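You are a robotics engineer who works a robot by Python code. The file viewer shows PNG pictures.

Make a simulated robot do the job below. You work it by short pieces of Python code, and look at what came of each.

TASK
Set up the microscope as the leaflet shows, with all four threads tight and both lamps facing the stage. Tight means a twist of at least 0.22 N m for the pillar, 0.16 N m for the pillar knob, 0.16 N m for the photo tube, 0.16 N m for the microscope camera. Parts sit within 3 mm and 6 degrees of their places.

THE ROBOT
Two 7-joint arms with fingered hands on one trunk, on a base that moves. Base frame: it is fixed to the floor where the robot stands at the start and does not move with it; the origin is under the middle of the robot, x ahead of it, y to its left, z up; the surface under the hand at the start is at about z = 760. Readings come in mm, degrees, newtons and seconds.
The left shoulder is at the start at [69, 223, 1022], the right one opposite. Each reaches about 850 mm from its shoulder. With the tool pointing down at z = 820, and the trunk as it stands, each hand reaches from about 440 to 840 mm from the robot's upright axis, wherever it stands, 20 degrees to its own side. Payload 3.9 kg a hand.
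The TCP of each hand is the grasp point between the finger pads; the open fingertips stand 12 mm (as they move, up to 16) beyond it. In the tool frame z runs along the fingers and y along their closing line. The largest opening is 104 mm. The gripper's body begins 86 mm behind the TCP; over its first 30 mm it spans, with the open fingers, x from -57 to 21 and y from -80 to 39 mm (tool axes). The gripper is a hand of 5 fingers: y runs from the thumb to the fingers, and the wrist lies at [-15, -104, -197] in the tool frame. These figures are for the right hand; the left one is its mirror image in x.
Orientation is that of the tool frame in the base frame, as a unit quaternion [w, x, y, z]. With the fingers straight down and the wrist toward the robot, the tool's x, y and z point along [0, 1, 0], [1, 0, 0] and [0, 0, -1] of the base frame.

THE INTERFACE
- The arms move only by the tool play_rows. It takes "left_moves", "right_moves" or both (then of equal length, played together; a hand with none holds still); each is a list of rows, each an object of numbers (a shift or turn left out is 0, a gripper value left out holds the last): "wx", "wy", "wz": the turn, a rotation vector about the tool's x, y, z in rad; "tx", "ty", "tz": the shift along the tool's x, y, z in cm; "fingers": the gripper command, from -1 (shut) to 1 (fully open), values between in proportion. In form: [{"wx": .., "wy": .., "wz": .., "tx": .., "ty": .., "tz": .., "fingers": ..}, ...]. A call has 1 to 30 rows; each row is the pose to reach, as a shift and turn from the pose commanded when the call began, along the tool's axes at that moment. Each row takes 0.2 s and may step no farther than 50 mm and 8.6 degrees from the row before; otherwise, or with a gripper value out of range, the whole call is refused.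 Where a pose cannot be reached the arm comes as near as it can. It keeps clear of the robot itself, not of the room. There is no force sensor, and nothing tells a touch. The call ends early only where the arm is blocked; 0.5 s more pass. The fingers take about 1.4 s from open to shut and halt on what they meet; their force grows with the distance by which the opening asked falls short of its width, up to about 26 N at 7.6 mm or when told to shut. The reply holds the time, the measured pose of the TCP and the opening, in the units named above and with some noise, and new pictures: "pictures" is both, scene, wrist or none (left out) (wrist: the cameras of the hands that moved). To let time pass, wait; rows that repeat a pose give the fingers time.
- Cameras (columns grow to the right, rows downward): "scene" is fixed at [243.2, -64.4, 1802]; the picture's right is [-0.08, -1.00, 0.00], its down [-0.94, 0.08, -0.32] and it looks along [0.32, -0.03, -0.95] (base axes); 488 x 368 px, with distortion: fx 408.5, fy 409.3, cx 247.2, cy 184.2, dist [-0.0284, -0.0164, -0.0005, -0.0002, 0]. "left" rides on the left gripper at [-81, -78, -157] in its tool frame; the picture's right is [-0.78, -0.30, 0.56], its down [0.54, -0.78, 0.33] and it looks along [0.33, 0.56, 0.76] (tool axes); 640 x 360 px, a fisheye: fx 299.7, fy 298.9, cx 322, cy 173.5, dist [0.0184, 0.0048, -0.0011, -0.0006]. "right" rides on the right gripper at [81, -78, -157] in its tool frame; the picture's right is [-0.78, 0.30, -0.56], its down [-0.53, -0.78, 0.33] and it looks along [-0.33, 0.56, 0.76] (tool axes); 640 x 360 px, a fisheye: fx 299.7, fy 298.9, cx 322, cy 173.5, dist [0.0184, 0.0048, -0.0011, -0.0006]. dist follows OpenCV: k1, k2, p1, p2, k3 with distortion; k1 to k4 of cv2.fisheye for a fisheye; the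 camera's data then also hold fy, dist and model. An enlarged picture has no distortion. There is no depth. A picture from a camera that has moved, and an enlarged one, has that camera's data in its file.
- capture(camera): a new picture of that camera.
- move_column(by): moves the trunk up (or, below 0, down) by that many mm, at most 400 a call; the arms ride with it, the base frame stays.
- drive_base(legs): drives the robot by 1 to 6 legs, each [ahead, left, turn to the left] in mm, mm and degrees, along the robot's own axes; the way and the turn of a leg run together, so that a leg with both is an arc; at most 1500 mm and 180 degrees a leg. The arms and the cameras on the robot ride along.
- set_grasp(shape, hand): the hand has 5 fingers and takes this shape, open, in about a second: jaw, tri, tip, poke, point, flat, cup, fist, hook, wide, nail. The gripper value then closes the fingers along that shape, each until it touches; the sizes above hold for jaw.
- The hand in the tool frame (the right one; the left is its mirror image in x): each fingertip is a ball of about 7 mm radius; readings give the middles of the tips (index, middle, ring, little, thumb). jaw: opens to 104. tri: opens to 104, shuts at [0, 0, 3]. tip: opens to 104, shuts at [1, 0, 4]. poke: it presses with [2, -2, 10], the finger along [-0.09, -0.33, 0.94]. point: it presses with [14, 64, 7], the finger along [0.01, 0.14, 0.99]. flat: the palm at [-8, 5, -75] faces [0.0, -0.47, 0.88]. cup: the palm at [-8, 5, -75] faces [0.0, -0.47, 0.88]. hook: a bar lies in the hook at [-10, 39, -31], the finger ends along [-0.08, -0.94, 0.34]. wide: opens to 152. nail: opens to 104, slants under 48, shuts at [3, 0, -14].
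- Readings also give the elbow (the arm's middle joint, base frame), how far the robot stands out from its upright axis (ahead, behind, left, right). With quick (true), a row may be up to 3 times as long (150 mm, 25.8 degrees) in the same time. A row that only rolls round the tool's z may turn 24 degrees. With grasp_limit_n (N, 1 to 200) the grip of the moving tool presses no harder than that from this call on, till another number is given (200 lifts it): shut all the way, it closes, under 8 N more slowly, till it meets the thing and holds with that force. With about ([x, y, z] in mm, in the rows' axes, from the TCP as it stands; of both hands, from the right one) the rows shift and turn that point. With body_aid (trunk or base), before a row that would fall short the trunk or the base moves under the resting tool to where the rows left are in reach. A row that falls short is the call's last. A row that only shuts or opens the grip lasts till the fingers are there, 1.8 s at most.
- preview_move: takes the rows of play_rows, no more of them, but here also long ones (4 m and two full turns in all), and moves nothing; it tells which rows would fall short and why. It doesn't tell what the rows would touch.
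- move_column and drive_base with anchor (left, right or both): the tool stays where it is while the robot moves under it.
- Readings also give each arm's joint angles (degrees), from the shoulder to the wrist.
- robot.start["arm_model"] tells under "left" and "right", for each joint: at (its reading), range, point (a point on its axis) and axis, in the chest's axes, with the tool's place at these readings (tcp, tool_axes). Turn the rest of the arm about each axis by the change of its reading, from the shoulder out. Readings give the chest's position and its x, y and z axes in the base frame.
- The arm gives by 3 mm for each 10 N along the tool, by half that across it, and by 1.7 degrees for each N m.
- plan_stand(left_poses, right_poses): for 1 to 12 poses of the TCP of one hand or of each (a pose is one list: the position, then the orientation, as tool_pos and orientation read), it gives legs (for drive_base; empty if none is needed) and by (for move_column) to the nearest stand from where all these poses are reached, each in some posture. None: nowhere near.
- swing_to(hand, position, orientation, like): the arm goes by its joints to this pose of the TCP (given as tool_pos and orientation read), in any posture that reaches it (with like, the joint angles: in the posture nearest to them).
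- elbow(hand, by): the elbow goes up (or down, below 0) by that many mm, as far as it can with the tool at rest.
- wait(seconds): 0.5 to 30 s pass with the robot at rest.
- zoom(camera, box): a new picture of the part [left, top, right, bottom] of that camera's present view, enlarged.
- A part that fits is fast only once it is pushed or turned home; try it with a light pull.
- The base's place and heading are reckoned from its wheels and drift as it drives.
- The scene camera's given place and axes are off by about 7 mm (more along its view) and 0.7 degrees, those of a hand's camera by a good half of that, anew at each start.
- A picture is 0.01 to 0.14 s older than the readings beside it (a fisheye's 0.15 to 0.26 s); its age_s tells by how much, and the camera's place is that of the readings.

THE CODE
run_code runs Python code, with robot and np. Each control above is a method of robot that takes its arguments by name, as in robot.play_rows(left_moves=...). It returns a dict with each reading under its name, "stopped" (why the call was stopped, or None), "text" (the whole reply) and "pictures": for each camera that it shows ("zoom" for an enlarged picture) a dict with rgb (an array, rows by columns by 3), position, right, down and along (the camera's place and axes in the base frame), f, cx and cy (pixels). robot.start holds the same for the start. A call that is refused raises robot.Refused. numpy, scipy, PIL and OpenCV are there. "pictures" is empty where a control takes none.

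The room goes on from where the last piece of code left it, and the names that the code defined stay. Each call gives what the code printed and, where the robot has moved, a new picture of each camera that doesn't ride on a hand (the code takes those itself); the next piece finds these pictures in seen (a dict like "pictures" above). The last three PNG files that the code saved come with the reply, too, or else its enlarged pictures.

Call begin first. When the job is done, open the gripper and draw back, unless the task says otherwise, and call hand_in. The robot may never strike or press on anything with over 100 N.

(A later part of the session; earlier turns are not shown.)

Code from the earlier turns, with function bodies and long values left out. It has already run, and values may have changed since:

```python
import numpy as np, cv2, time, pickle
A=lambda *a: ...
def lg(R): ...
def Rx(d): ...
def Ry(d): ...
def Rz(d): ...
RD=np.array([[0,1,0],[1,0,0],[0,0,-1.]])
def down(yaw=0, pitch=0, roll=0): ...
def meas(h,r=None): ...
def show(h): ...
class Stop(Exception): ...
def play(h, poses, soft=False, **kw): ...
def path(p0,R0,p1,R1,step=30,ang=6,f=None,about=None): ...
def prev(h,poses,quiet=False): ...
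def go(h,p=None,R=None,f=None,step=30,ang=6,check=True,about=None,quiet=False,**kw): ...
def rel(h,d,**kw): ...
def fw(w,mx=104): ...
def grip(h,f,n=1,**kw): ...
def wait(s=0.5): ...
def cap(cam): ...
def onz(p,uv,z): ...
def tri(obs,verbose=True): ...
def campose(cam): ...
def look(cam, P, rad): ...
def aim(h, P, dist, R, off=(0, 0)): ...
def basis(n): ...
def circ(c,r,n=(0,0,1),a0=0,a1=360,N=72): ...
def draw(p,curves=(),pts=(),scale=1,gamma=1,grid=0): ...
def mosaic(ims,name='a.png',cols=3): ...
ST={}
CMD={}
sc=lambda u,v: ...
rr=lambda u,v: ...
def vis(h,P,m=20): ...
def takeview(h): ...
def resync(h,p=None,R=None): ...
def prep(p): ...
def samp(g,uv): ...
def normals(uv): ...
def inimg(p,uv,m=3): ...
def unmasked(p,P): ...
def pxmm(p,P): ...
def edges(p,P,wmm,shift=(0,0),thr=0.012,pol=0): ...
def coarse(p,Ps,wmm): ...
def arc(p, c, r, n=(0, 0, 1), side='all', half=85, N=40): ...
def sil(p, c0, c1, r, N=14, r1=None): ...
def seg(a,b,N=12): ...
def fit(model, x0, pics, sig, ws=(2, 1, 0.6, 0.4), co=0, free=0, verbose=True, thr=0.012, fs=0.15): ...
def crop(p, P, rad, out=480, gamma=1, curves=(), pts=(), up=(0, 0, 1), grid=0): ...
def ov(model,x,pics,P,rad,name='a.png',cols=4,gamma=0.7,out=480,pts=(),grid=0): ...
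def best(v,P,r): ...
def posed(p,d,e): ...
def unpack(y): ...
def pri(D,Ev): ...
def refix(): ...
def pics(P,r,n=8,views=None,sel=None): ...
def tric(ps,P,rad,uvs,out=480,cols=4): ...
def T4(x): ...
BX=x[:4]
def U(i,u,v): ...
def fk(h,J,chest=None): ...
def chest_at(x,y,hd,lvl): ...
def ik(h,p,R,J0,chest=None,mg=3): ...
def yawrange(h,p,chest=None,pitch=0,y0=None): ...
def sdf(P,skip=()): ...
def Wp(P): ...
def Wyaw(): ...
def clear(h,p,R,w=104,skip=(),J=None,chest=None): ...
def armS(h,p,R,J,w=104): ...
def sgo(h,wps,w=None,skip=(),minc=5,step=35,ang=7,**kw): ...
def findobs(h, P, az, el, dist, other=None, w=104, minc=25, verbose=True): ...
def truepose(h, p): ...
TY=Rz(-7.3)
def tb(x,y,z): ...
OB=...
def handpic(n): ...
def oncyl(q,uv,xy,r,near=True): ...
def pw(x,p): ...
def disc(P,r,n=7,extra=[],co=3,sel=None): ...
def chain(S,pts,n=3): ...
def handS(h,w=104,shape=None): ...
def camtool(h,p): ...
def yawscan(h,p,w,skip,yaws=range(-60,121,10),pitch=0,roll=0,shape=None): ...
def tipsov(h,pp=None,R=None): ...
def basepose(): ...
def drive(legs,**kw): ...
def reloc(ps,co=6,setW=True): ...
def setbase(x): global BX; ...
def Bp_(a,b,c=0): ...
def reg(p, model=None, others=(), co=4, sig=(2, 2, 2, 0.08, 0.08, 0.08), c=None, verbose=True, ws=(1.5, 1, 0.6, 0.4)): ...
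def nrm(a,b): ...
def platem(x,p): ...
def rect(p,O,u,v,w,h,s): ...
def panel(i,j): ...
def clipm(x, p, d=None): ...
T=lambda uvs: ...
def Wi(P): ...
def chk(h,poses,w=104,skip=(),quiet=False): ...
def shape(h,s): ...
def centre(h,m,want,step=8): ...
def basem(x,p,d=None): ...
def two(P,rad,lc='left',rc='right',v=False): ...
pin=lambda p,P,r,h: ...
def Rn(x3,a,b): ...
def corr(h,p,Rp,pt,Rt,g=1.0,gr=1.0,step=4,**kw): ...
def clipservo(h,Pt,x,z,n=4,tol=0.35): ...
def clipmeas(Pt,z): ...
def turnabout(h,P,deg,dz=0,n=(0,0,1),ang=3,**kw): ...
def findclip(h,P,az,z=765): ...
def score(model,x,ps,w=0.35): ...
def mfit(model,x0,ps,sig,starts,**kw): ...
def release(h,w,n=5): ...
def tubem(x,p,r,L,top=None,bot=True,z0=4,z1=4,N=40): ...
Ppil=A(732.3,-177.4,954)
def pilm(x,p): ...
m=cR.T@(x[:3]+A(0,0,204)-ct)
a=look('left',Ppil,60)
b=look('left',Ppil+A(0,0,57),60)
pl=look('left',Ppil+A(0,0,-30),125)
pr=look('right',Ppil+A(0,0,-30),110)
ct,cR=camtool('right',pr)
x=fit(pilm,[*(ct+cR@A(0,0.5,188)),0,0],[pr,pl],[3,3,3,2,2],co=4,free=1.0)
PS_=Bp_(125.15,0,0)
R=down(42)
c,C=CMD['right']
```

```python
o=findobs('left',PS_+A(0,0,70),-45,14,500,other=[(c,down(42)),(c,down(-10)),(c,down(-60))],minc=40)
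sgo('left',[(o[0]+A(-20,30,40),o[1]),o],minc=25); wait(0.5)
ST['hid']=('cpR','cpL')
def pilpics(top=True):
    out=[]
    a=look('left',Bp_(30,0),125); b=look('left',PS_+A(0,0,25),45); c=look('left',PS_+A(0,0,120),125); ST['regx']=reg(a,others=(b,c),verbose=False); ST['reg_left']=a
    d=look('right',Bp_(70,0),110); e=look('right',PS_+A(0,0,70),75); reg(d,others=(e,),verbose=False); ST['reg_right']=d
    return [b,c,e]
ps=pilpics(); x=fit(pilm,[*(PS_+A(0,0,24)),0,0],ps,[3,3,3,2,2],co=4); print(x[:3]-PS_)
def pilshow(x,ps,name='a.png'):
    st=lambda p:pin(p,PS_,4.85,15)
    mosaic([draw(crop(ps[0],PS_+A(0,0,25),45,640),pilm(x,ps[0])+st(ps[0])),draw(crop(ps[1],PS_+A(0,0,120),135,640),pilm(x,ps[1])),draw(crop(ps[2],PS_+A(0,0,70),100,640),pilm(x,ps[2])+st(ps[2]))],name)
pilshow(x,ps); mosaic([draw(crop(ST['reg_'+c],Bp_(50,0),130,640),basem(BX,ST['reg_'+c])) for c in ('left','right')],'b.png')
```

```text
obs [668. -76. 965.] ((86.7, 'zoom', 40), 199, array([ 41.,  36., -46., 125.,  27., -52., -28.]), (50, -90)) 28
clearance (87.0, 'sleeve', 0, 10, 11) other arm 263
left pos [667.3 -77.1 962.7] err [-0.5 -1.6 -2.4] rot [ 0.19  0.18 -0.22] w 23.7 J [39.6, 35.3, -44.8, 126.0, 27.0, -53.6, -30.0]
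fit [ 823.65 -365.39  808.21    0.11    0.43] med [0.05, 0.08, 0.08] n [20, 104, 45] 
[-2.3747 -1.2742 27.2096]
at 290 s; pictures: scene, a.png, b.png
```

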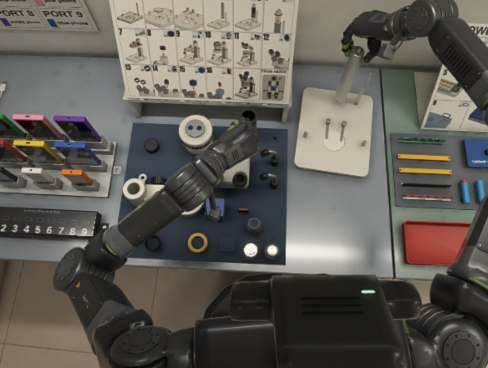

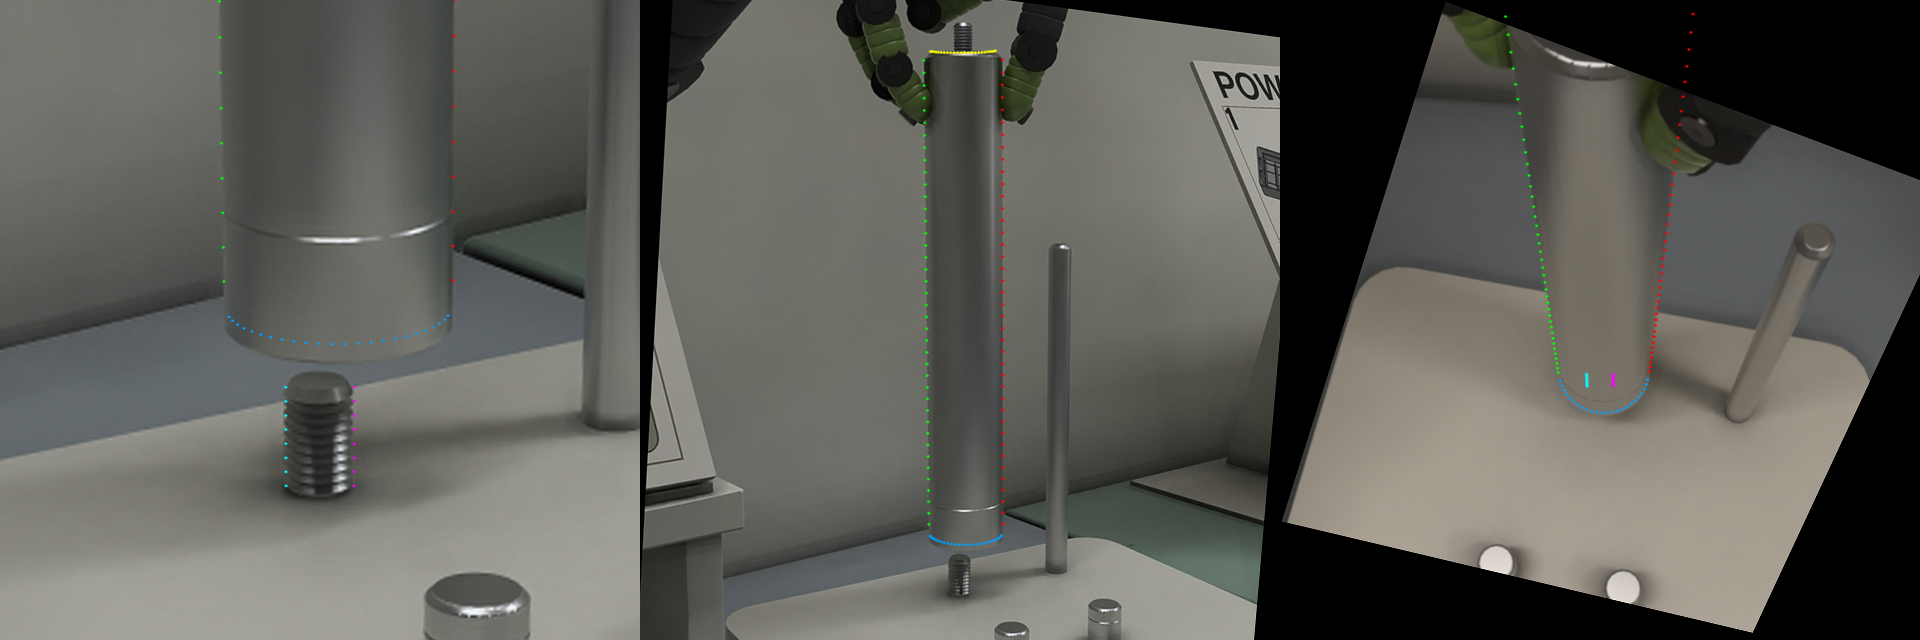

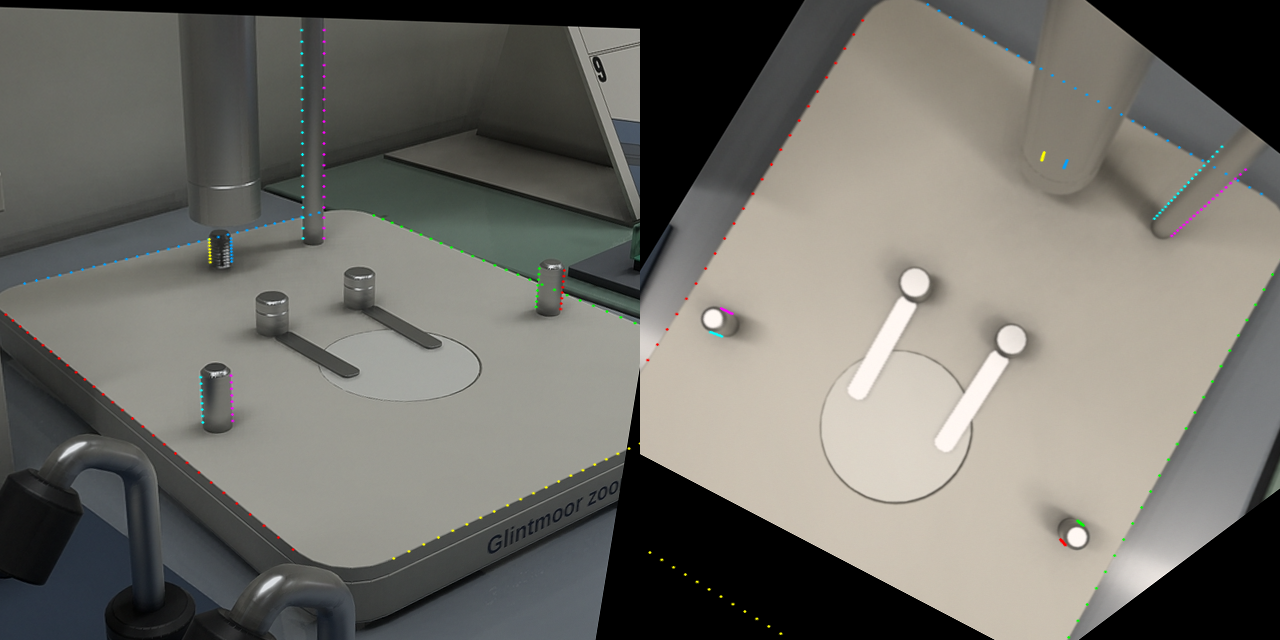

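```python
_basem=basem
def basem(x,p,d=None):
    cs=_basem(x,p,d); R,t=T4(x); W=lambda P:np.asarray(P,float)@R.T+t
    if 'clips' not in ST.get('hid',()):
        for a,b in ((52.5,21.55),(52.45,-22.3)): cs+=[arc(p,W((a,b,14.5)),5.7,side='far',half=80,N=12)]+sil(p,W((a,b,3)),W((a,b,12)),6.5,6)
    if 'rod' not in ST.get('hid',()): cs+=sil(p,W((125.17,-52.09,100)),W((125.17,-52.09,143)),4.98,14)
    return cs
def pilm(x,p): return tubem(x,p,16,205,14.2,N=60)
def pilfit(z,sz=3,tilt=(0,0),co=2,v=True):
    wait(0.5); ps=pilpics()
    x=mfit(pilm,[*(PS_+A(0,0,z)),*tilt],ps,[3,3,sz,2,2],[(0,0,d,0,0) for d in (0,-1.5,1.5,3)],co=0,ws=(co,1,.6,.4),thr=0.008); print('offset',(x[:3]-PS_).round(2),x[3:].round(2)); return x,ps
x=fit(pilm,[*(x[:3]-A(0,0,2.6)),*x[3:]],ps,[3,3,3,2,2],ws=(1,.6,.4),thr=0.008); print(x[:3]-PS_)
for k in range(4):
    corr('right',x[:3],Rn(0,*x[3:]),PS_+A(0,0,18),np.eye(3)); x,ps=pilfit(18)
    if np.linalg.norm((x[:3]-PS_)[:2])<0.4 and abs(x[3:]).max()<0.3: break
pilshow(x,ps)
```

```text
fit [ 823.55 -365.34  805.58    0.15    0.4 ] med [0.08, 0.08, 0.11] n [55, 161, 92] 
[-2.4672 -1.2239 24.583 ]
right pos [ 826.8 -365.1  988.6] err [-0.2 -2.9  1.2] rot [-0.35  0.25 -0.16] w 20.4 J [106.3, 36.0, -110.4, 58.1, 122.4, -51.4, -28.5]
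best 0.46 [ 825.35 -364.82  799.03    0.32    0.33]
offset [-0.67 -0.71 18.03] [0.32 0.33]
right pos [ 825.  -364.4  988.6] err [-1.6 -1.8  1.2] rot [-0.25  0.13 -0.16] w 20.4 J [106.2, 36.5, -110.2, 58.9, 122.4, -50.6, -28.4]
best 0.44 [ 826.24 -362.61  798.72    0.05   -0.33]
offset [ 0.22  1.5  17.72] [ 0.05 -0.33]
right pos [ 825.7 -365.4  990. ] err [-0.5 -2.4  2.3] rot [ 0.09  0.18 -0.16] w 20.4 J [106.2, 36.7, -110.2, 59.0, 122.3, -50.6, -28.4]
best 0.45 [ 825.78 -363.73  799.2    -0.03   -0.21]
offset [-0.24  0.38 18.2 ] [-0.03 -0.21]
right pos [ 826.8 -364.1  988. ] err [ 0.2 -1.5  0.5] rot [-0.17  0.23 -0.27] w 20.4 J [106.3, 36.3, -110.4, 58.6, 122.1, -50.9, -28.3]
best 0.46 [ 826.2  -364.67  798.57    0.07    0.24]
offset [ 0.18 -0.56 17.57] [0.07 0.24]
at 295 s; pictures: scene, a.png
```

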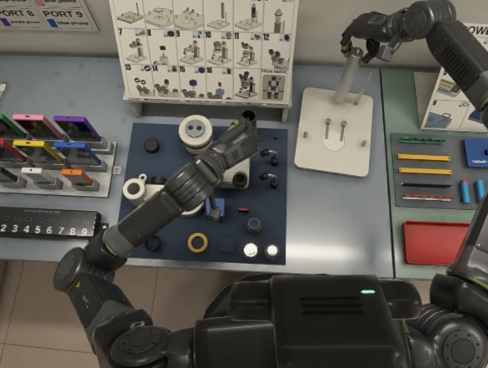

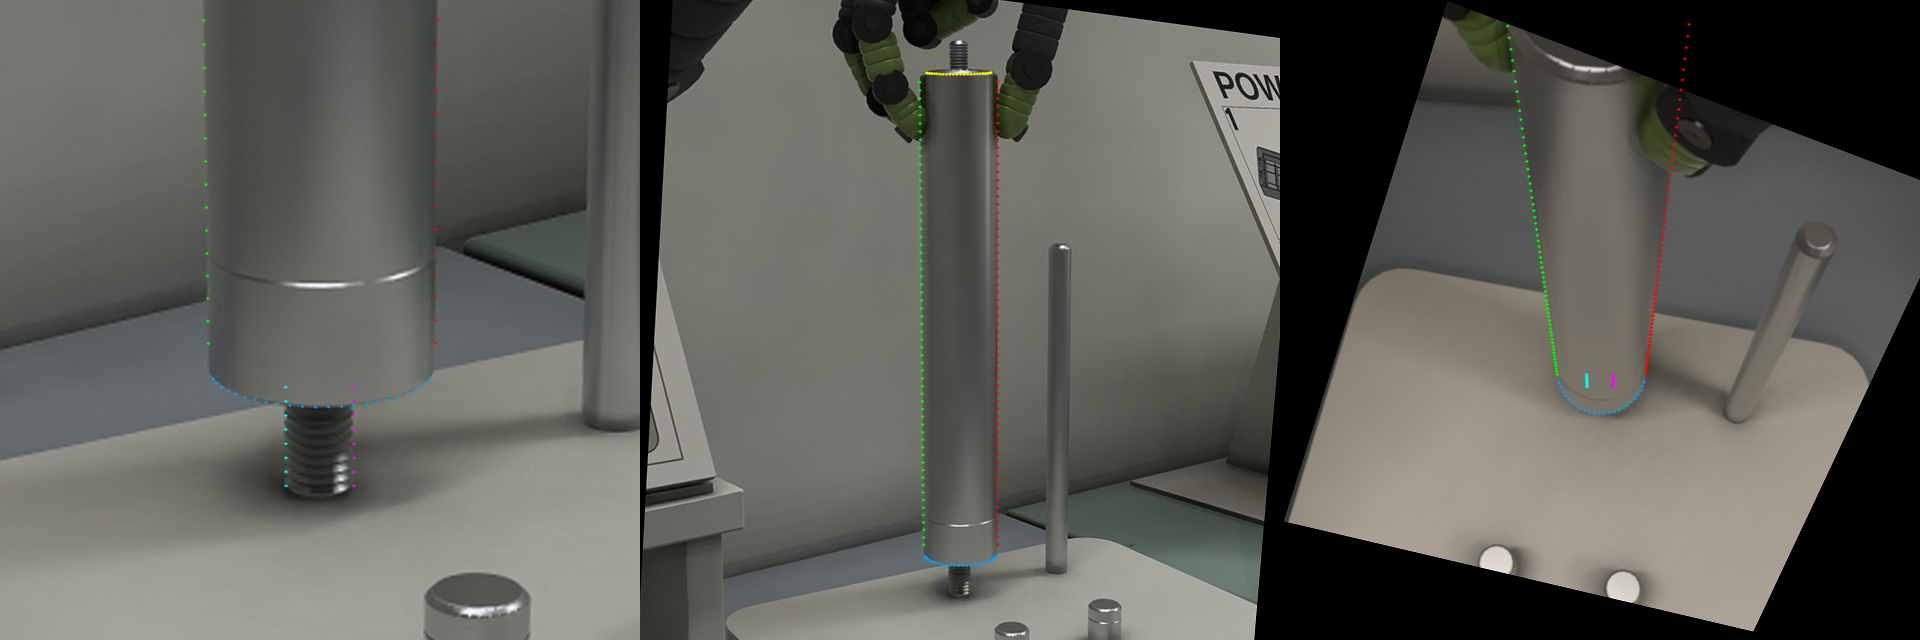

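```python
rel('right',(-0.1,0.3,-5),step=1.2); x,ps=pilfit(12.6); ims=[draw(crop(ps[0],PS_+A(0,0,25),45,480),pilm(x,ps[0]))]
for k in range(3):
    z0=x[2]-PS_[2]; rel('right',(0,0,-3),step=1); x,ps=pilfit(z0-2.5); ims.append(draw(crop(ps[0],PS_+A(0,0,25),45,480),pilm(x,ps[0])))
    if z0-(x[2]-PS_[2])<1.5: break
mosaic(ims,cols=4)
```

```text
right pos [ 826.4 -365.3  983. ] err [-0.1 -3.   0.5] rot [-0.17  0.23 -0.27] w 20.4 J [105.7, 36.3, -110.2, 58.7, 121.8, -50.4, -28.3]
best 0.46 [ 826.41 -364.39  793.61    0.01    0.33]
offset [ 0.39 -0.28 12.61] [0.01 0.33]
right pos [ 825.8 -365.1  979.9] err [-0.7 -2.8  0.4] rot [-0.17  0.23 -0.27] w 20.4 J [105.4, 36.4, -110.2, 58.8, 121.7, -50.2, -28.4]
best 0.47 [ 826.4  -364.95  790.73    0.11    0.11]
offset [ 0.38 -0.83  9.73] [0.11 0.11]
right pos [ 827.1 -365.6  978. ] err [ 0.6 -3.3  1.5] rot [-0.17  0.23 -0.27] w 20.4 J [105.0, 36.2, -110.0, 58.5, 121.7, -50.0, -28.6]
best 0.48 [ 826.7  -364.    787.84   -0.09    0.3 ]
offset [0.68 0.12 6.84] [-0.09  0.3 ]
right pos [ 828.7 -366.   976.5] err [ 2.2 -3.7  3. ] rot [-0.06  0.19 -0.27] w 20.7 J [104.8, 36.4, -109.9, 58.6, 121.6, -49.8, -28.6]
best 0.48 [ 826.47 -364.3   786.93    0.03   -0.01]
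offset [ 0.45 -0.19  5.93] [ 0.03 -0.01]
at 301 s; pictures: scene, a.png
```

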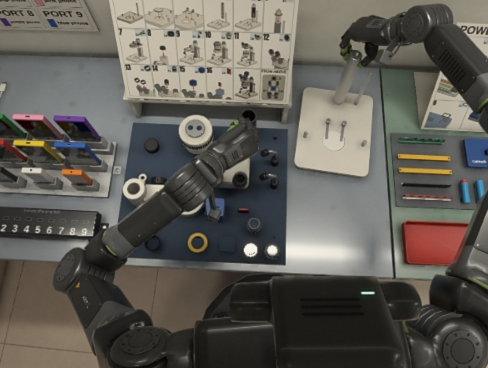

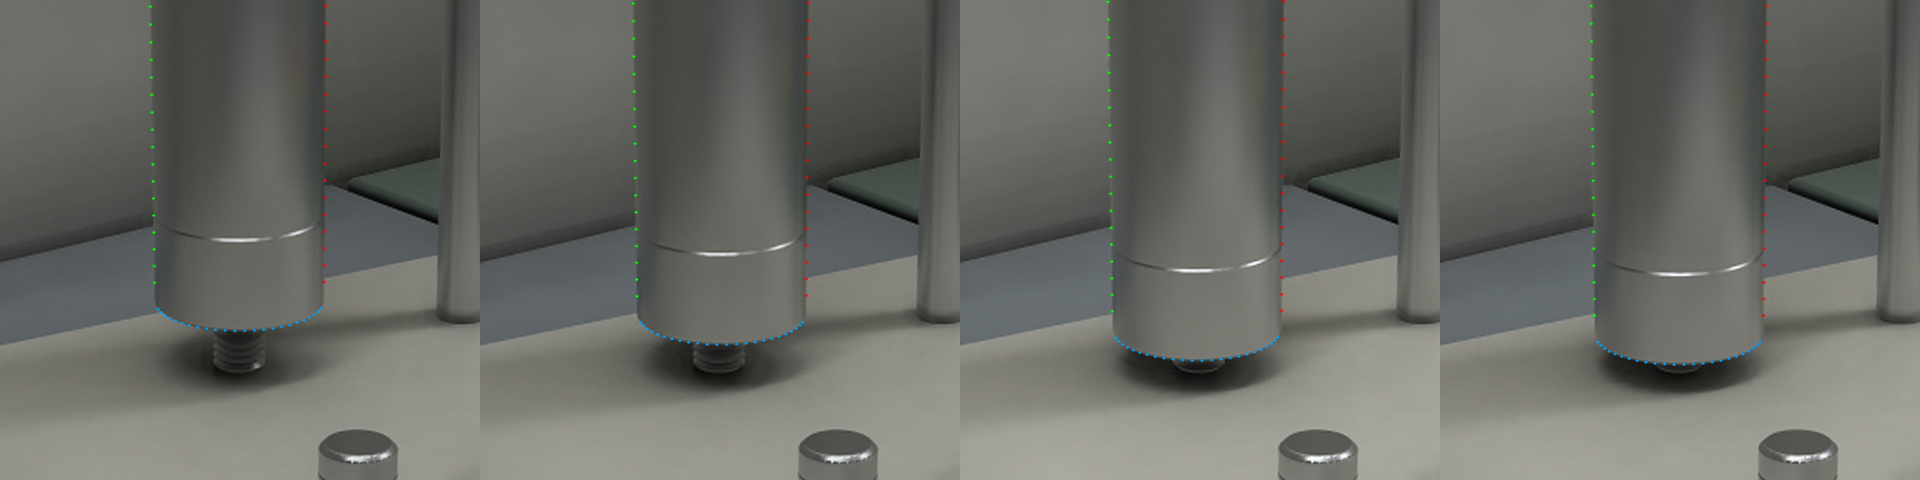

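```python
def twist(h,deg,dz=0,ang=5,ax=(0,0),check=True):
    c,C=CMD[h]; P=c+C@A(ax[0],ax[1],0); n=int(np.ceil(abs(deg)/ang)); ps=[]
    for k in range(1,n+1):
        R=Rz(deg*k/n); ps.append((P+R@(c-P)+A(0,0,dz*k/n),R@C,None))
    if check and not prev(h,ps): raise Stop('preview')
    r=play(h,ps); show(h); return r
def pilz(z):
    wait(0.5); a=look('left',Bp_(30,0),125); b=look('left',PS_+A(0,0,25),45); c=look('left',PS_+A(0,0,120),125); rx=reg(a,others=(b,c),verbose=False)
    bx=None
    for d in (0,-1,1):
        x=fit(pilm,[*(PS_+A(0.4,-0.2,z+d)),0,0],[b,c],[.3,.3,2,.5,.5],ws=(1,.6,.4),thr=0.008,verbose=False); s=score(pilm,x,[b])
        if bx is None or s>bx[0]: bx=(s,x)
    x=bx[1]; print('pillar',(x[:3]-PS_).round(2),x[3:].round(2),'reg',rx.round(2)); return x,b,c
x,b0,c0=pilz(5.9)
twist('right',-100,-0.5,ax=(0.3,0.3)); x,b,c=pilz(5.5)
mosaic([draw(crop(q,PS_+A(0,0,25),45,480),pilm(x,q)) for q in (b0,b)]+[crop(q,PS_+A(0,0,190),50,480) for q in (c0,c)],cols=4)
```

```text
pillar [ 0.49 -0.2   5.89] [ 0.18 -0.18] reg [ 1.14  0.55  0.2  -0.   -0.03  0.1 ]
right pos [ 827.1 -367.4  975. ] err [ 1.  -5.6  2. ] rot [-0.13  0.26 -0.43] w 20.4 J [110.1, 17.2, -122.4, 59.0, 80.6, -81.1, 99.9]
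pillar [ 0.54 -0.22  5.45] [ 0.18 -0.31] reg [ 2.18  0.14  1.38  0.05 -0.    0.11]
at 306 s; pictures: scene, a.png
```

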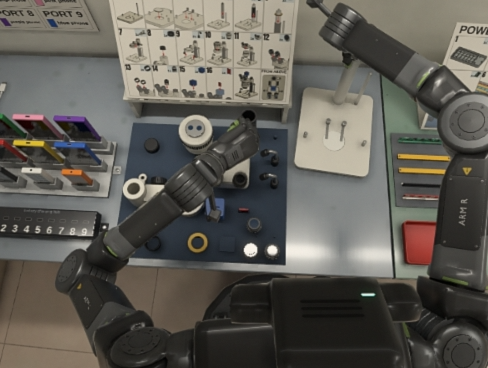

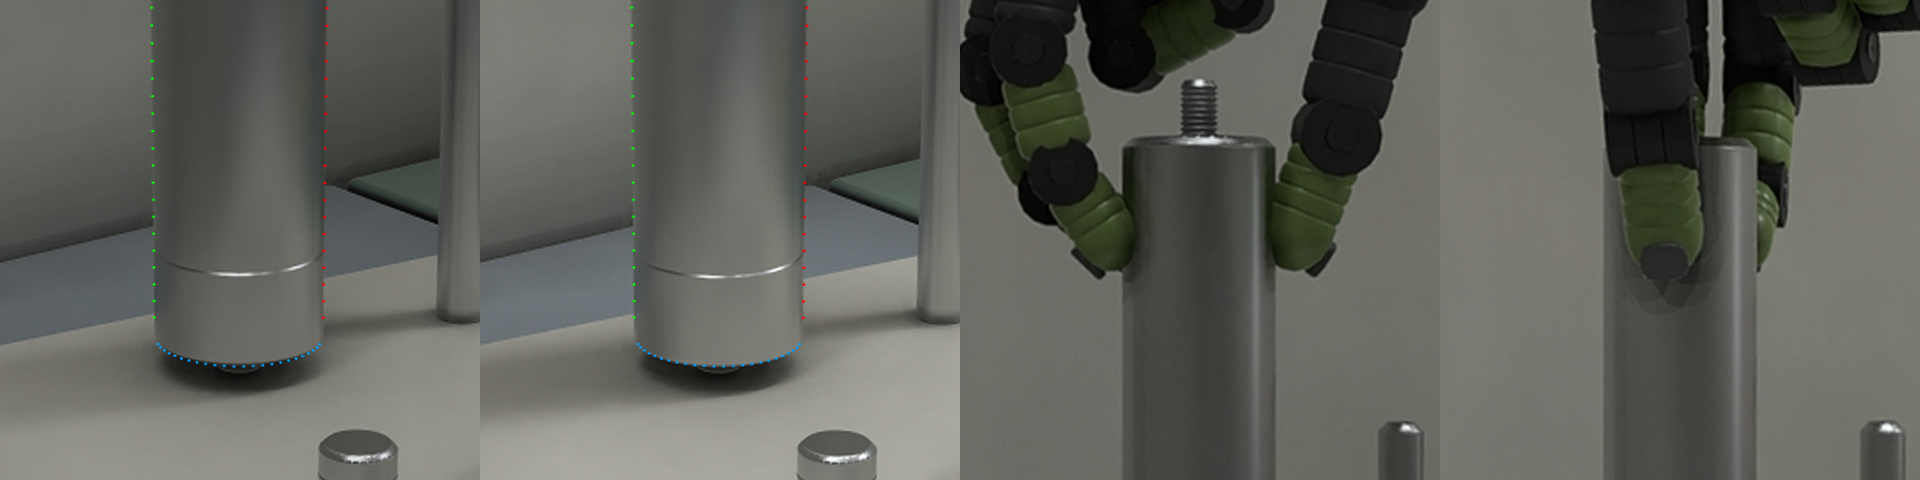

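```python
release('right',48,n=3); show('right'); x,b,c=pilz(5.4)
rel('right',(0,0,50)); 
PAX=PS_+A(0.4,-0.2,0)
resync('right',PAX+A(0,0,245),down(-58))
go('right',PAX+A(0,0,194),down(-58),step=15)
def tp(h):
    wait(0.5); p=cap(h); P,R=truepose(h,p); return P,R
for yaw in (-58,-5,50):
    if yaw!=-58: go('right',None,down(yaw),ang=8)
    P,R=tp('right'); print(yaw,'true-axis',(P-PAX).round(1),np.degrees(lg(R@down(yaw).T)).round(2))
c=look('left',PS_+A(0,0,190),50); d=look('right',PS_+A(0,0,190),50); mosaic([crop(c,PS_+A(0,0,190),50),crop(d,PS_+A(0,0,190),50)])
```

```text
right width 47.9
right pos [ 826.6 -364.   973.8] err [ 0.5 -2.2  0.8] rot [-0.02  0.29 -0.07] w 47.9 J [110.1, 17.2, -122.5, 59.2, 80.6, -80.8, 100.0]
pillar [ 0.53 -0.25  5.43] [ 0.25 -0.34] reg [ 1.53 -1.46  0.56  0.04 -0.01  0.05]
right pos [ 828.7 -363.  1023.1] err [ 2.6 -1.2  0.1] rot [-0.02  0.29 -0.07] w 47.9 J [113.5, 17.0, -119.9, 57.2, 81.7, -84.8, 95.7]
right pos [ 827.1 -363.8 1026.4] err [0.7 0.5 0.4] rot [-0.06  0.22 -0.06] w 47.9 J [114.0, 17.0, -121.4, 57.6, 83.3, -83.7, 96.0]
right pos [ 826.5 -363.7  975.2] err [0.1 0.6 0.2] rot [-0.2   0.3  -0.06] w 47.9 J [109.4, 17.6, -121.7, 59.4, 80.1, -80.8, 100.1]
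-58 true-axis [ -0.4  -0.  193.7] [-0.06  0.14 -0.12]
right pos [ 825.6 -364.1  976.2] err [-0.8  0.2  1.2] rot [ 0.08 -0.08 -0.03] w 47.9 J [111.6, 34.3, -119.1, 74.8, 80.3, -50.7, 53.4]
-5 true-axis [ -0.4  -0.3 195.1] [ 0.1   0.03 -0.13]
right pos [ 825.1 -365.3  974.9] err [-1.3 -1.  -0.1] rot [ 0.14 -0.29  0.23] w 47.9 J [98.1, 35.5, -96.4, 53.1, 117.5, -58.9, -39.0]
50 true-axis [ -0.8  -1.1 194.5] [-0.07 -0.22  0.02]
at 317 s; pictures: scene, a.png
```

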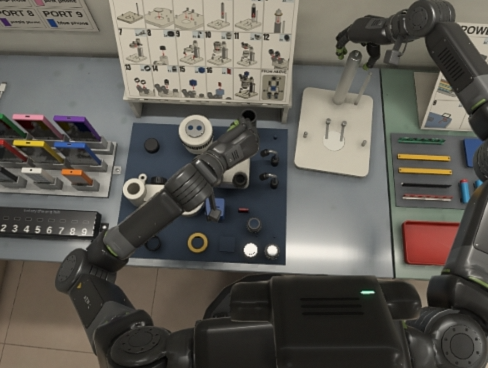

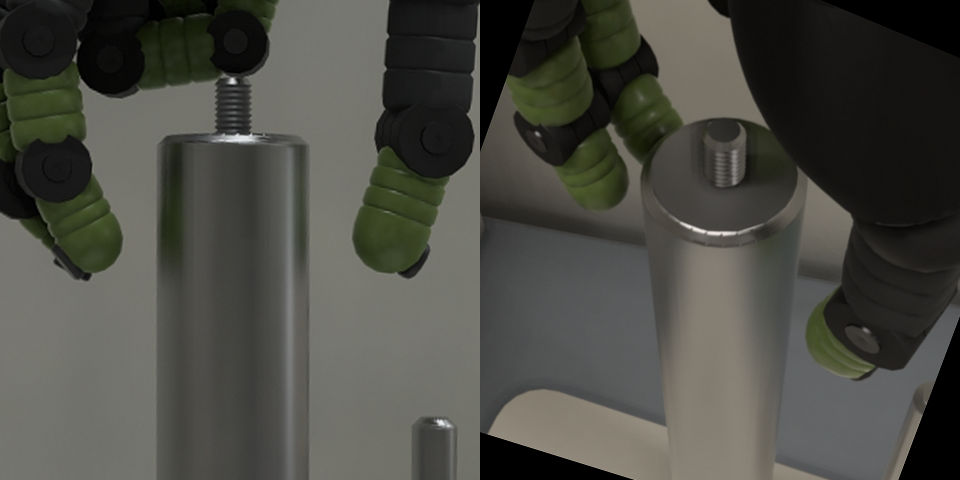

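```python
def scenebase():
    p=look('scene',Bp_(30,0),125); x=fit(lambda x,p:basem(x,p),BX,[p],[3,3,0,2],ws=(2,1,.6,.4),co=3,verbose=False); return x-BX
def yawerr(h):
    p=cap(h); P,R=truepose(h,p); return np.degrees(lg(R@CMD[h][1].T))[2]
def stroke(h,P,y0,y1,pitch,lim,wopen,ang=7,back=True):
    grip(h,-1,n=2,grasp_limit_n=lim); twist(h,y1-y0,pitch*(y1-y0)/360,ang=ang,check=False); ye=yawerr(h)
    if back:
        release(h,wopen,n=2); go(h,P+A(0,0,pitch*(y1-y0)/360),down(y0),ang=8.4,check=False,quiet=True)
    return ye
ST['hid']=('cpR','cpL','stud')
sb0=scenebase(); print('scene base',sb0)
zp=5.43
for k in range(5):
    ye=stroke('right',PAX+A(0,0,188.5+zp),50,-58,1.5,12,46); x,b,c=pilz(zp-0.45); zp=x[2]-PS_[2]; print('== stroke',k,'z',round(zp,2),'yaw err',round(ye,2))
print('scene base',scenebase()-sb0)
```

```text
scene base [ 0.1707 -0.1073  0.     -0.0236]
right width 24.6 tips [[8.7, 19.2, 4.2], [-9.1, 19.3, 4.4], [-24.3, -7.3, -62.4], [-35.6, -6.9, -68.8], [-0.2, -22.3, 2.8]]
right pos [ 825.6 -365.2  974.7] err [-0.8 -0.9  0.2] rot [ 0.06 -0.22 -0.06] w 22.6 J [110.3, 17.2, -124.1, 59.8, 81.7, -79.1, 100.7]
right width 46.0
pillar [ 0.54 -0.31  5.02] [ 0.37 -0.46] reg [ 2.05 -0.03  0.92  0.02 -0.06  0.08]
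== stroke 0 z 5.02 yaw err -0.06
right width 25.2 tips [[9.3, 18.1, 4.1], [-7.3, 18.7, 4.3], [-25.1, -6.5, -62.5], [-35.9, -8.1, -67.7], [0.5, -21.5, 3.0]]
right pos [ 824.8 -364.2  974.3] err [-1.6  0.1  0.3] rot [-0.11 -0.03 -0.31] w 24.4 J [109.1, 17.7, -121.5, 59.4, 79.6, -80.7, 100.4]
right width 45.4
pillar [ 0.56 -0.31  4.48] [ 0.43 -0.49] reg [ 2.07 -0.01  0.9   0.02 -0.06  0.08]
== stroke 1 z 4.48 yaw err -0.33
right width 23.9 tips [[9.1, 17.0, 4.2], [-9.0, 17.5, 3.8], [-25.4, -5.6, -61.9], [-35.1, -7.2, -66.9], [0.1, -21.4, 2.9]]
right pos [ 826.2 -365.1  973.8] err [-0.2 -0.8  0.2] rot [ 0.03 -0.11 -0.2 ] w 23.4 J [111.2, 17.0, -125.3, 59.9, 83.0, -78.8, 100.7]
right width 46.0
pillar [ 0.5  -0.28  4.09] [ 0.26 -0.37] reg [ 2.39 -0.37  1.    0.05 -0.    0.06]
== stroke 2 z 4.09 yaw err -0.22
right width 24.4 tips [[9.2, 18.0, 6.5], [-9.9, 19.3, 4.1], [-25.0, -7.2, -61.7], [-36.0, -6.4, -68.0], [-0.3, -22.5, 2.9]]
right pos [ 826.6 -364.5  973.3] err [ 0.2 -0.2  0.2] rot [ 0.    0.   -0.06] w 23.3 J [110.1, 17.9, -121.7, 59.8, 80.2, -80.8, 100.0]
right width 45.2
pillar [ 0.56 -0.31  3.62] [ 0.43 -0.48] reg [ 1.87 -0.14  1.08  0.02 -0.07  0.08]
== stroke 3 z 3.62 yaw err -0.03
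right width 25.4 tips [[8.3, 19.0, 3.8], [-8.2, 18.6, 3.7], [-24.8, -7.2, -60.1], [-36.6, -7.6, -65.2], [0.0, -21.4, 2.6]]
right pos [ 827.1 -364.4  971.8] err [ 0.7 -0.1 -0.9] rot [ 0.17 -0.19 -0.2 ] w 23.9 J [110.6, 17.6, -123.3, 60.1, 81.5, -79.8, 100.6]
right width 46.4
pillar [ 0.55 -0.18  3.21] [ 0.2  -0.26] reg [ 2.33 -0.29  1.    0.05 -0.    0.06]
== stroke 4 z 3.21 yaw err -0.18
scene base [-0.0047  0.0017  0.     -0.0053]
at 373 s; pictures: scene, 837_zoom.png, 838_zoom.png, 839_zoom.png
```

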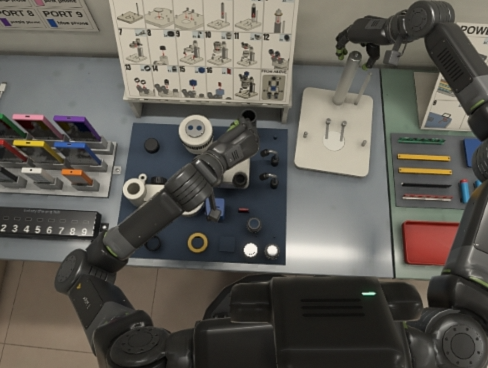

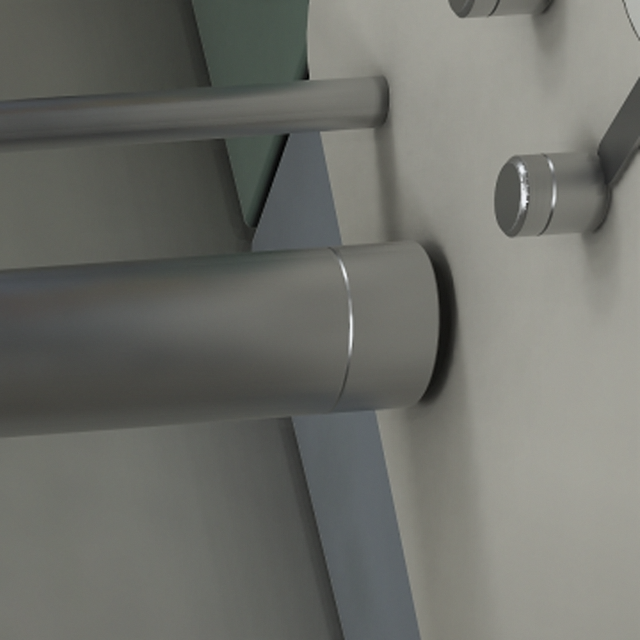

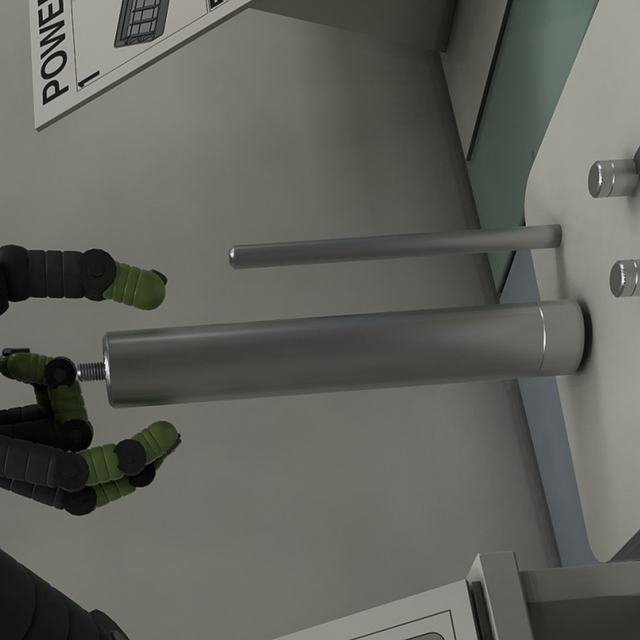

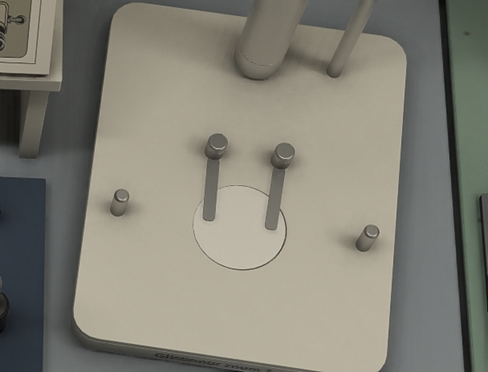

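```python
for k in range(6):
    ye=stroke('right',PAX+A(0,0,188.5+zp),50,-58,1.5,12,46); z0=zp; x,b,c=pilz(zp-0.45); zp=x[2]-PS_[2]; print('== stroke',k,'z',round(zp,2),'yaw err',round(ye,2))
    if ye>0.3: break
mosaic([draw(crop(b,PS_+A(0,0,20),35,640),pilm(x,b))])
```

```text
right width 25.5 tips [[9.1, 18.6, 4.5], [-8.7, 18.4, 2.3], [-25.2, -6.6, -61.9], [-36.3, -8.4, -68.6], [1.5, -21.3, 2.8]]
right pos [ 825.  -364.5  972. ] err [-1.4 -0.2 -0.2] rot [ 0.17 -0.19 -0.2 ] w 23.9 J [109.5, 17.9, -121.8, 59.9, 80.0, -80.3, 100.8]
right width 46.5
pillar [ 0.44 -0.16  2.98] [ 0.04 -0.09] reg [ 1.93 -0.08  1.08  0.02 -0.07  0.08]
== stroke 0 z 2.98 yaw err -0.25
right width 24.2 tips [[9.7, 18.3, 3.7], [-8.2, 17.7, 4.4], [-24.8, -6.9, -62.0], [-35.5, -7.5, -67.5], [-0.4, -20.5, 4.0]]
right pos [ 825.6 -364.4  972. ] err [-0.8 -0.1  0.2] rot [-0.11 -0.03 -0.2 ] w 22.3 J [110.9, 17.6, -123.9, 60.5, 81.7, -79.7, 100.9]
right width 44.9
pillar [ 0.4  -0.13  2.56] [-0.05  0.02] reg [ 2.17 -0.07  0.85  0.01 -0.05  0.08]
== stroke 1 z 2.56 yaw err -0.16
right width 24.2 tips [[8.3, 18.3, 3.6], [-8.8, 19.1, 3.2], [-24.9, -7.0, -61.9], [-36.0, -7.1, -66.9], [-0.6, -21.6, 3.0]]
right pos [ 826.4 -364.6  971.6] err [-0.  -0.3  0. ] rot [-0.22 -0.06 -0.06] w 23.9 J [110.7, 17.1, -124.6, 60.0, 82.1, -79.1, 100.8]
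right width 46.0
pillar [ 0.53 -0.19  1.92] [ 0.2  -0.27] reg [ 2.28 -0.32  1.02  0.05 -0.01  0.06]
== stroke 2 z 1.92 yaw err -0.03
right width 24.3 tips [[9.1, 17.5, 3.4], [-8.4, 18.3, 4.0], [-25.3, -6.7, -60.0], [-35.7, -8.1, -64.9], [-0.2, -22.3, 3.1]]
right pos [ 826.5 -365.3  971.5] err [ 0.1 -1.   0.3] rot [-0.16 -0.28  0.16] w 24.8 J [110.3, 17.7, -123.3, 60.4, 80.9, -79.6, 100.8]
right width 46.3
pillar [ 0.5  -0.32  1.51] [ 0.36 -0.46] reg [ 2.01 -0.09  0.94  0.02 -0.06  0.08]
== stroke 3 z 1.51 yaw err -0.01
right width 24.9 tips [[9.3, 17.0, 4.2], [-7.9, 18.0, 3.9], [-24.5, -7.5, -61.4], [-35.5, -8.5, -67.8], [-0.4, -22.3, 2.7]]
right pos [ 827.  -364.8  969.4] err [ 0.6 -0.5 -1.1] rot [-0.25  0.05 -0.06] w 24.8 J [110.0, 17.3, -123.7, 59.8, 81.2, -79.5, 100.6]
right width 45.9
pillar [ 0.34 -0.15  1.32] [-0.11  0.05] reg [ 2.07 -0.05  0.9   0.02 -0.06  0.08]
== stroke 4 z 1.32 yaw err -0.04
right width 24.9 tips [[9.4, 18.0, 4.2], [-9.0, 18.2, 4.2], [-24.5, -7.0, -61.5], [-35.6, -7.2, -68.5], [0.6, -21.4, 2.9]]
right pos [ 826.4 -365.5  969.7] err [-0.  -1.2 -0.4] rot [ 0.03 -0.11 -0.06] w 24.2 J [109.3, 17.9, -122.1, 59.9, 79.9, -80.0, 100.6]
right width 46.7
pillar [ 0.42 -0.11  0.85] [-0.04  0.01] reg [ 2.11  0.01  0.9   0.02 -0.06  0.08]
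== stroke 5 z 0.85 yaw err -0.03
at 440 s; pictures: scene, a.png
```

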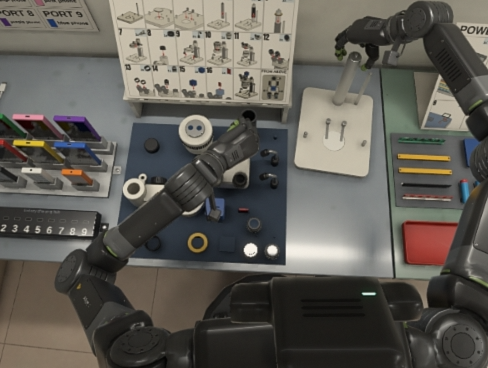

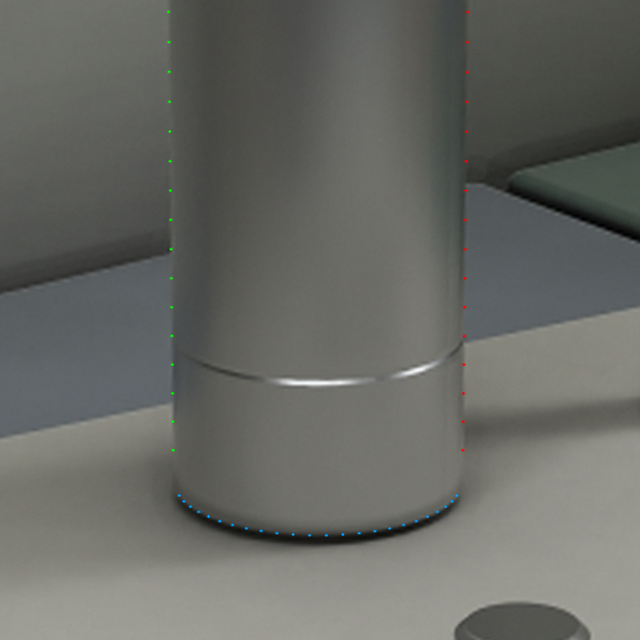

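```python
def tq(h):
    p=cap(h); Rc=camtool(h,p)[1]; Rm=meas(h)[1]; C=CMD[h][1]
    a=np.degrees(lg(Rc@C.T))[2]; b=np.degrees(lg(Rm@C.T))[2]; t=A(ST['r'][h+'_fingertips'])
    print('   yaw',round(np.degrees(lg(C@RD.T))[2],1),'lag cam %.2f read %.2f'%(a,b),'tips',t[0],t[1],t[4]); return a,b
def twistq(h,deg,dz=0,ang=5,ax=(0,0)):
    c,C=CMD[h]; P=c+C@A(ax[0],ax[1],0); n=int(np.ceil(abs(deg)/ang)); ps=[]
    for k in range(1,n+1):
        R=Rz(deg*k/n); ps.append((P+R@(c-P)+A(0,0,dz*k/n),R@C,None))
    return play(h,ps)
for s in range(2):
    grip('right',-1,n=2,grasp_limit_n=12); tq('right')
    for k in range(6): twistq('right',-18,-0.07); a,b_=tq('right')
    release('right',46,n=2); tq('right'); go('right',PAX+A(0,0,188.7),down(50),ang=8.4,check=False,quiet=True)
    z0=zp; x,b,c=pilz(max(0,zp-0.45)); zp=x[2]-PS_[2]
    if z0-zp<0.2: break
mosaic([draw(crop(b,PS_+A(0,0,20),35,640),pilm(x,b))]); print(scenebase()-sb0)
```

```text
right width 26.8 tips [[7.5, 18.3, 4.6], [-8.6, 17.6, 4.0], [-25.7, -7.4, -58.2], [-35.9, -8.2, -64.1], [0.8, -23.3, 2.8]]
   yaw 50.0 lag cam 0.04 read 0.01 tips [ 7.5 18.3  4.6] [-8.6 17.6  4. ] [  0.8 -23.3   2.8]
   yaw 32.0 lag cam 0.08 read 0.10 tips [ 7.9 17.5  2.1] [-8.6 17.6  4. ] [  0.8 -23.3   2.8]
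   yaw 14.0 lag cam -0.01 read -0.03 tips [ 9.4 19.7  4. ] [-8.6 17.6  4. ] [ -0.1 -21.1   3.2]
   yaw -4.0 lag cam 0.16 read 0.19 tips [ 9.5 17.8  3.5] [-7.8 17.9  3.9] [ -0.5 -22.5   3. ]
   yaw -22.0 lag cam -0.27 read -0.17 tips [ 9.5 17.8  3.5] [-8.8 18.3  3.9] [  0.2 -22.1   3.5]
   yaw -40.0 lag cam 0.08 read 0.21 tips [ 9.5 17.8  3.5] [-8.8 18.3  3.9] [  0.2 -22.1   3.5]
   yaw -58.0 lag cam 0.12 read 0.27 tips [ 7.5 18.6  3.8] [-10.3  18.4   4.2] [  0.2 -22.1   3.5]
right width 46.0
   yaw -58.0 lag cam 0.24 read 0.41 tips [ 8.3 30.   4.1] [-9.1 29.6  4.1] [ -1.  -31.5   3.1]
pillar [ 0.36 -0.11  0.54] [-0.14  0.03] reg [ 1.87 -0.16  1.06  0.02 -0.07  0.08]
right width 24.0 tips [[9.2, 17.6, 4.5], [-8.9, 17.0, 4.0], [-24.6, -7.3, -62.1], [-35.6, -6.9, -68.8], [-0.3, -21.7, 3.1]]
   yaw 50.0 lag cam -0.03 read 0.01 tips [ 9.2 17.6  4.5] [-8.9 17.   4. ] [ -0.3 -21.7   3.1]
   yaw 32.0 lag cam 0.03 read 0.00 tips [ 9.2 17.6  4.5] [-8.9 17.   4. ] [ -1.2 -21.4   3.5]
   yaw 14.0 lag cam -0.18 read -0.03 tips [ 9.2 17.6  4.5] [-8.9 17.   4. ] [  0.2 -20.3   2. ]
   yaw -4.0 lag cam 0.33 read 0.19 tips [ 8.8 17.   3.8] [-9.  18.9  4.1] [ -1.9 -20.1   2.2]
   yaw -22.0 lag cam 0.37 read 0.40 tips [ 8.8 17.   3.8] [-9.  18.9  4.1] [ -3.  -21.2   2.3]
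   yaw -40.0 lag cam 0.48 read 0.41 tips [ 8.2 15.   2.9] [-8.5 19.6  3.9] [  2.7 -19.2   3.1]
   yaw -58.0 lag cam 0.62 read 0.77 tips [ 8.2 15.   2.9] [-8.7 20.4  3.9] [ -0.9 -19.4   3.1]
right width 46.6
   yaw -58.0 lag cam -0.04 read -0.06 tips [ 8.9 30.2  4. ] [-9.4 30.4  3.8] [ -0.2 -31.3   3.3]
pillar [ 0.44 -0.26 -0.67] [ 0.22 -0.31] reg [ 2.08 -0.1   0.82  0.02 -0.06  0.08]
[-0.0165 -0.0052  0.     -0.0051]
at 470 s; pictures: scene, a.png
```

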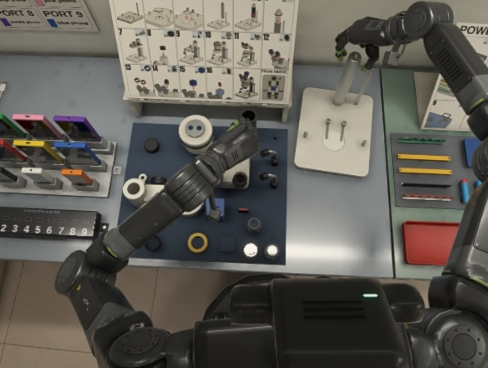

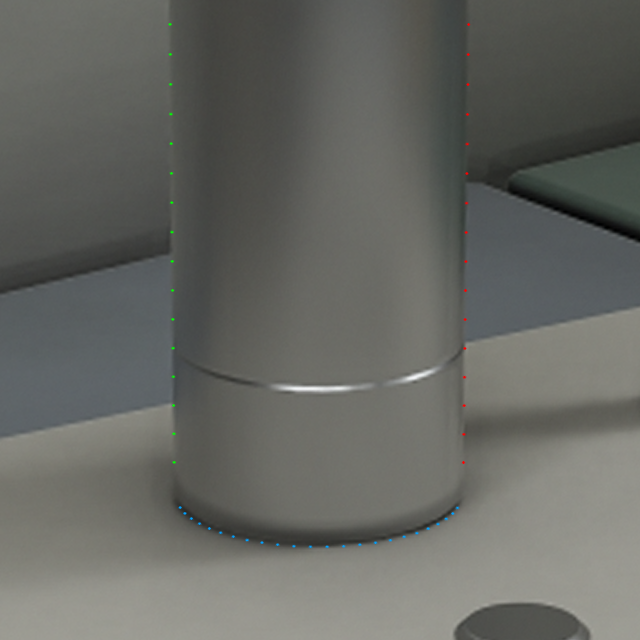

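```python
go('right',None,down(20),ang=8); tq('right')
grip('right',-1,n=3,grasp_limit_n=15); tq('right')
for k in range(5): twistq('right',-7); tq('right')
release('right',46,n=2); tq('right'); print(scenebase()-sb0)
x,b,c=pilz(0); mosaic([crop(b,PS_+A(0,0,20),35,640)])
```

```text
right pos [ 826.9 -364.4  969.7] err [ 0.5 -0.1  0. ] rot [ 0.07  0.09 -0.05] w 46.6 J [106.3, 37.9, -113.0, 69.3, 98.1, -43.7, 11.8]
   yaw 20.0 lag cam 0.08 read -0.05 tips [ 8.9 30.2  4. ] [-9.4 30.4  3.8] [ -0.2 -31.3   3.3]
right width 24.6 tips [[8.3, 18.2, 3.4], [-9.2, 18.7, 2.7], [-25.0, -7.0, -61.0], [-35.8, -6.9, -66.4], [0.3, -20.9, 2.7]]
   yaw 20.0 lag cam 0.08 read -0.05 tips [ 8.3 18.2  3.4] [-9.2 18.7  2.7] [  0.3 -20.9   2.7]
   yaw 13.0 lag cam 0.37 read 0.49 tips [ 9.5 18.1  4.2] [-9.2 18.7  2.7] [ -1.3 -20.8   2.6]
   yaw 6.0 lag cam 0.37 read 0.32 tips [ 9.9 17.5  4.3] [-7.8 19.2  3.9] [ -2.9 -22.    2.4]
   yaw -1.0 lag cam 0.58 read 0.51 tips [ 9.9 17.5  4.3] [-9.3 18.5  2.7] [ -2.9 -22.    2.4]
   yaw -8.0 lag cam 0.45 read 0.46 tips [ 7.2 17.6  4.4] [-8.1 15.9  3. ] [ -2.3 -20.5   3.2]
   yaw -15.0 lag cam 0.36 read 0.21 tips [ 7.2 17.6  4.4] [-9.2 15.8  2. ] [ -2.5 -20.9   3.2]
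right width 47.0
   yaw -15.0 lag cam 0.33 read 0.21 tips [ 8.4 29.5  4.2] [-9.4 30.5  3.8] [  0.  -31.2   2.2]
[-0.0167 -0.0065  0.     -0.0092]
pillar [ 0.43 -0.26 -0.79] [ 0.11 -0.21] reg [ 1.88 -0.1   1.07  0.02 -0.07  0.08]
at 481 s; pictures: scene, a.png
```

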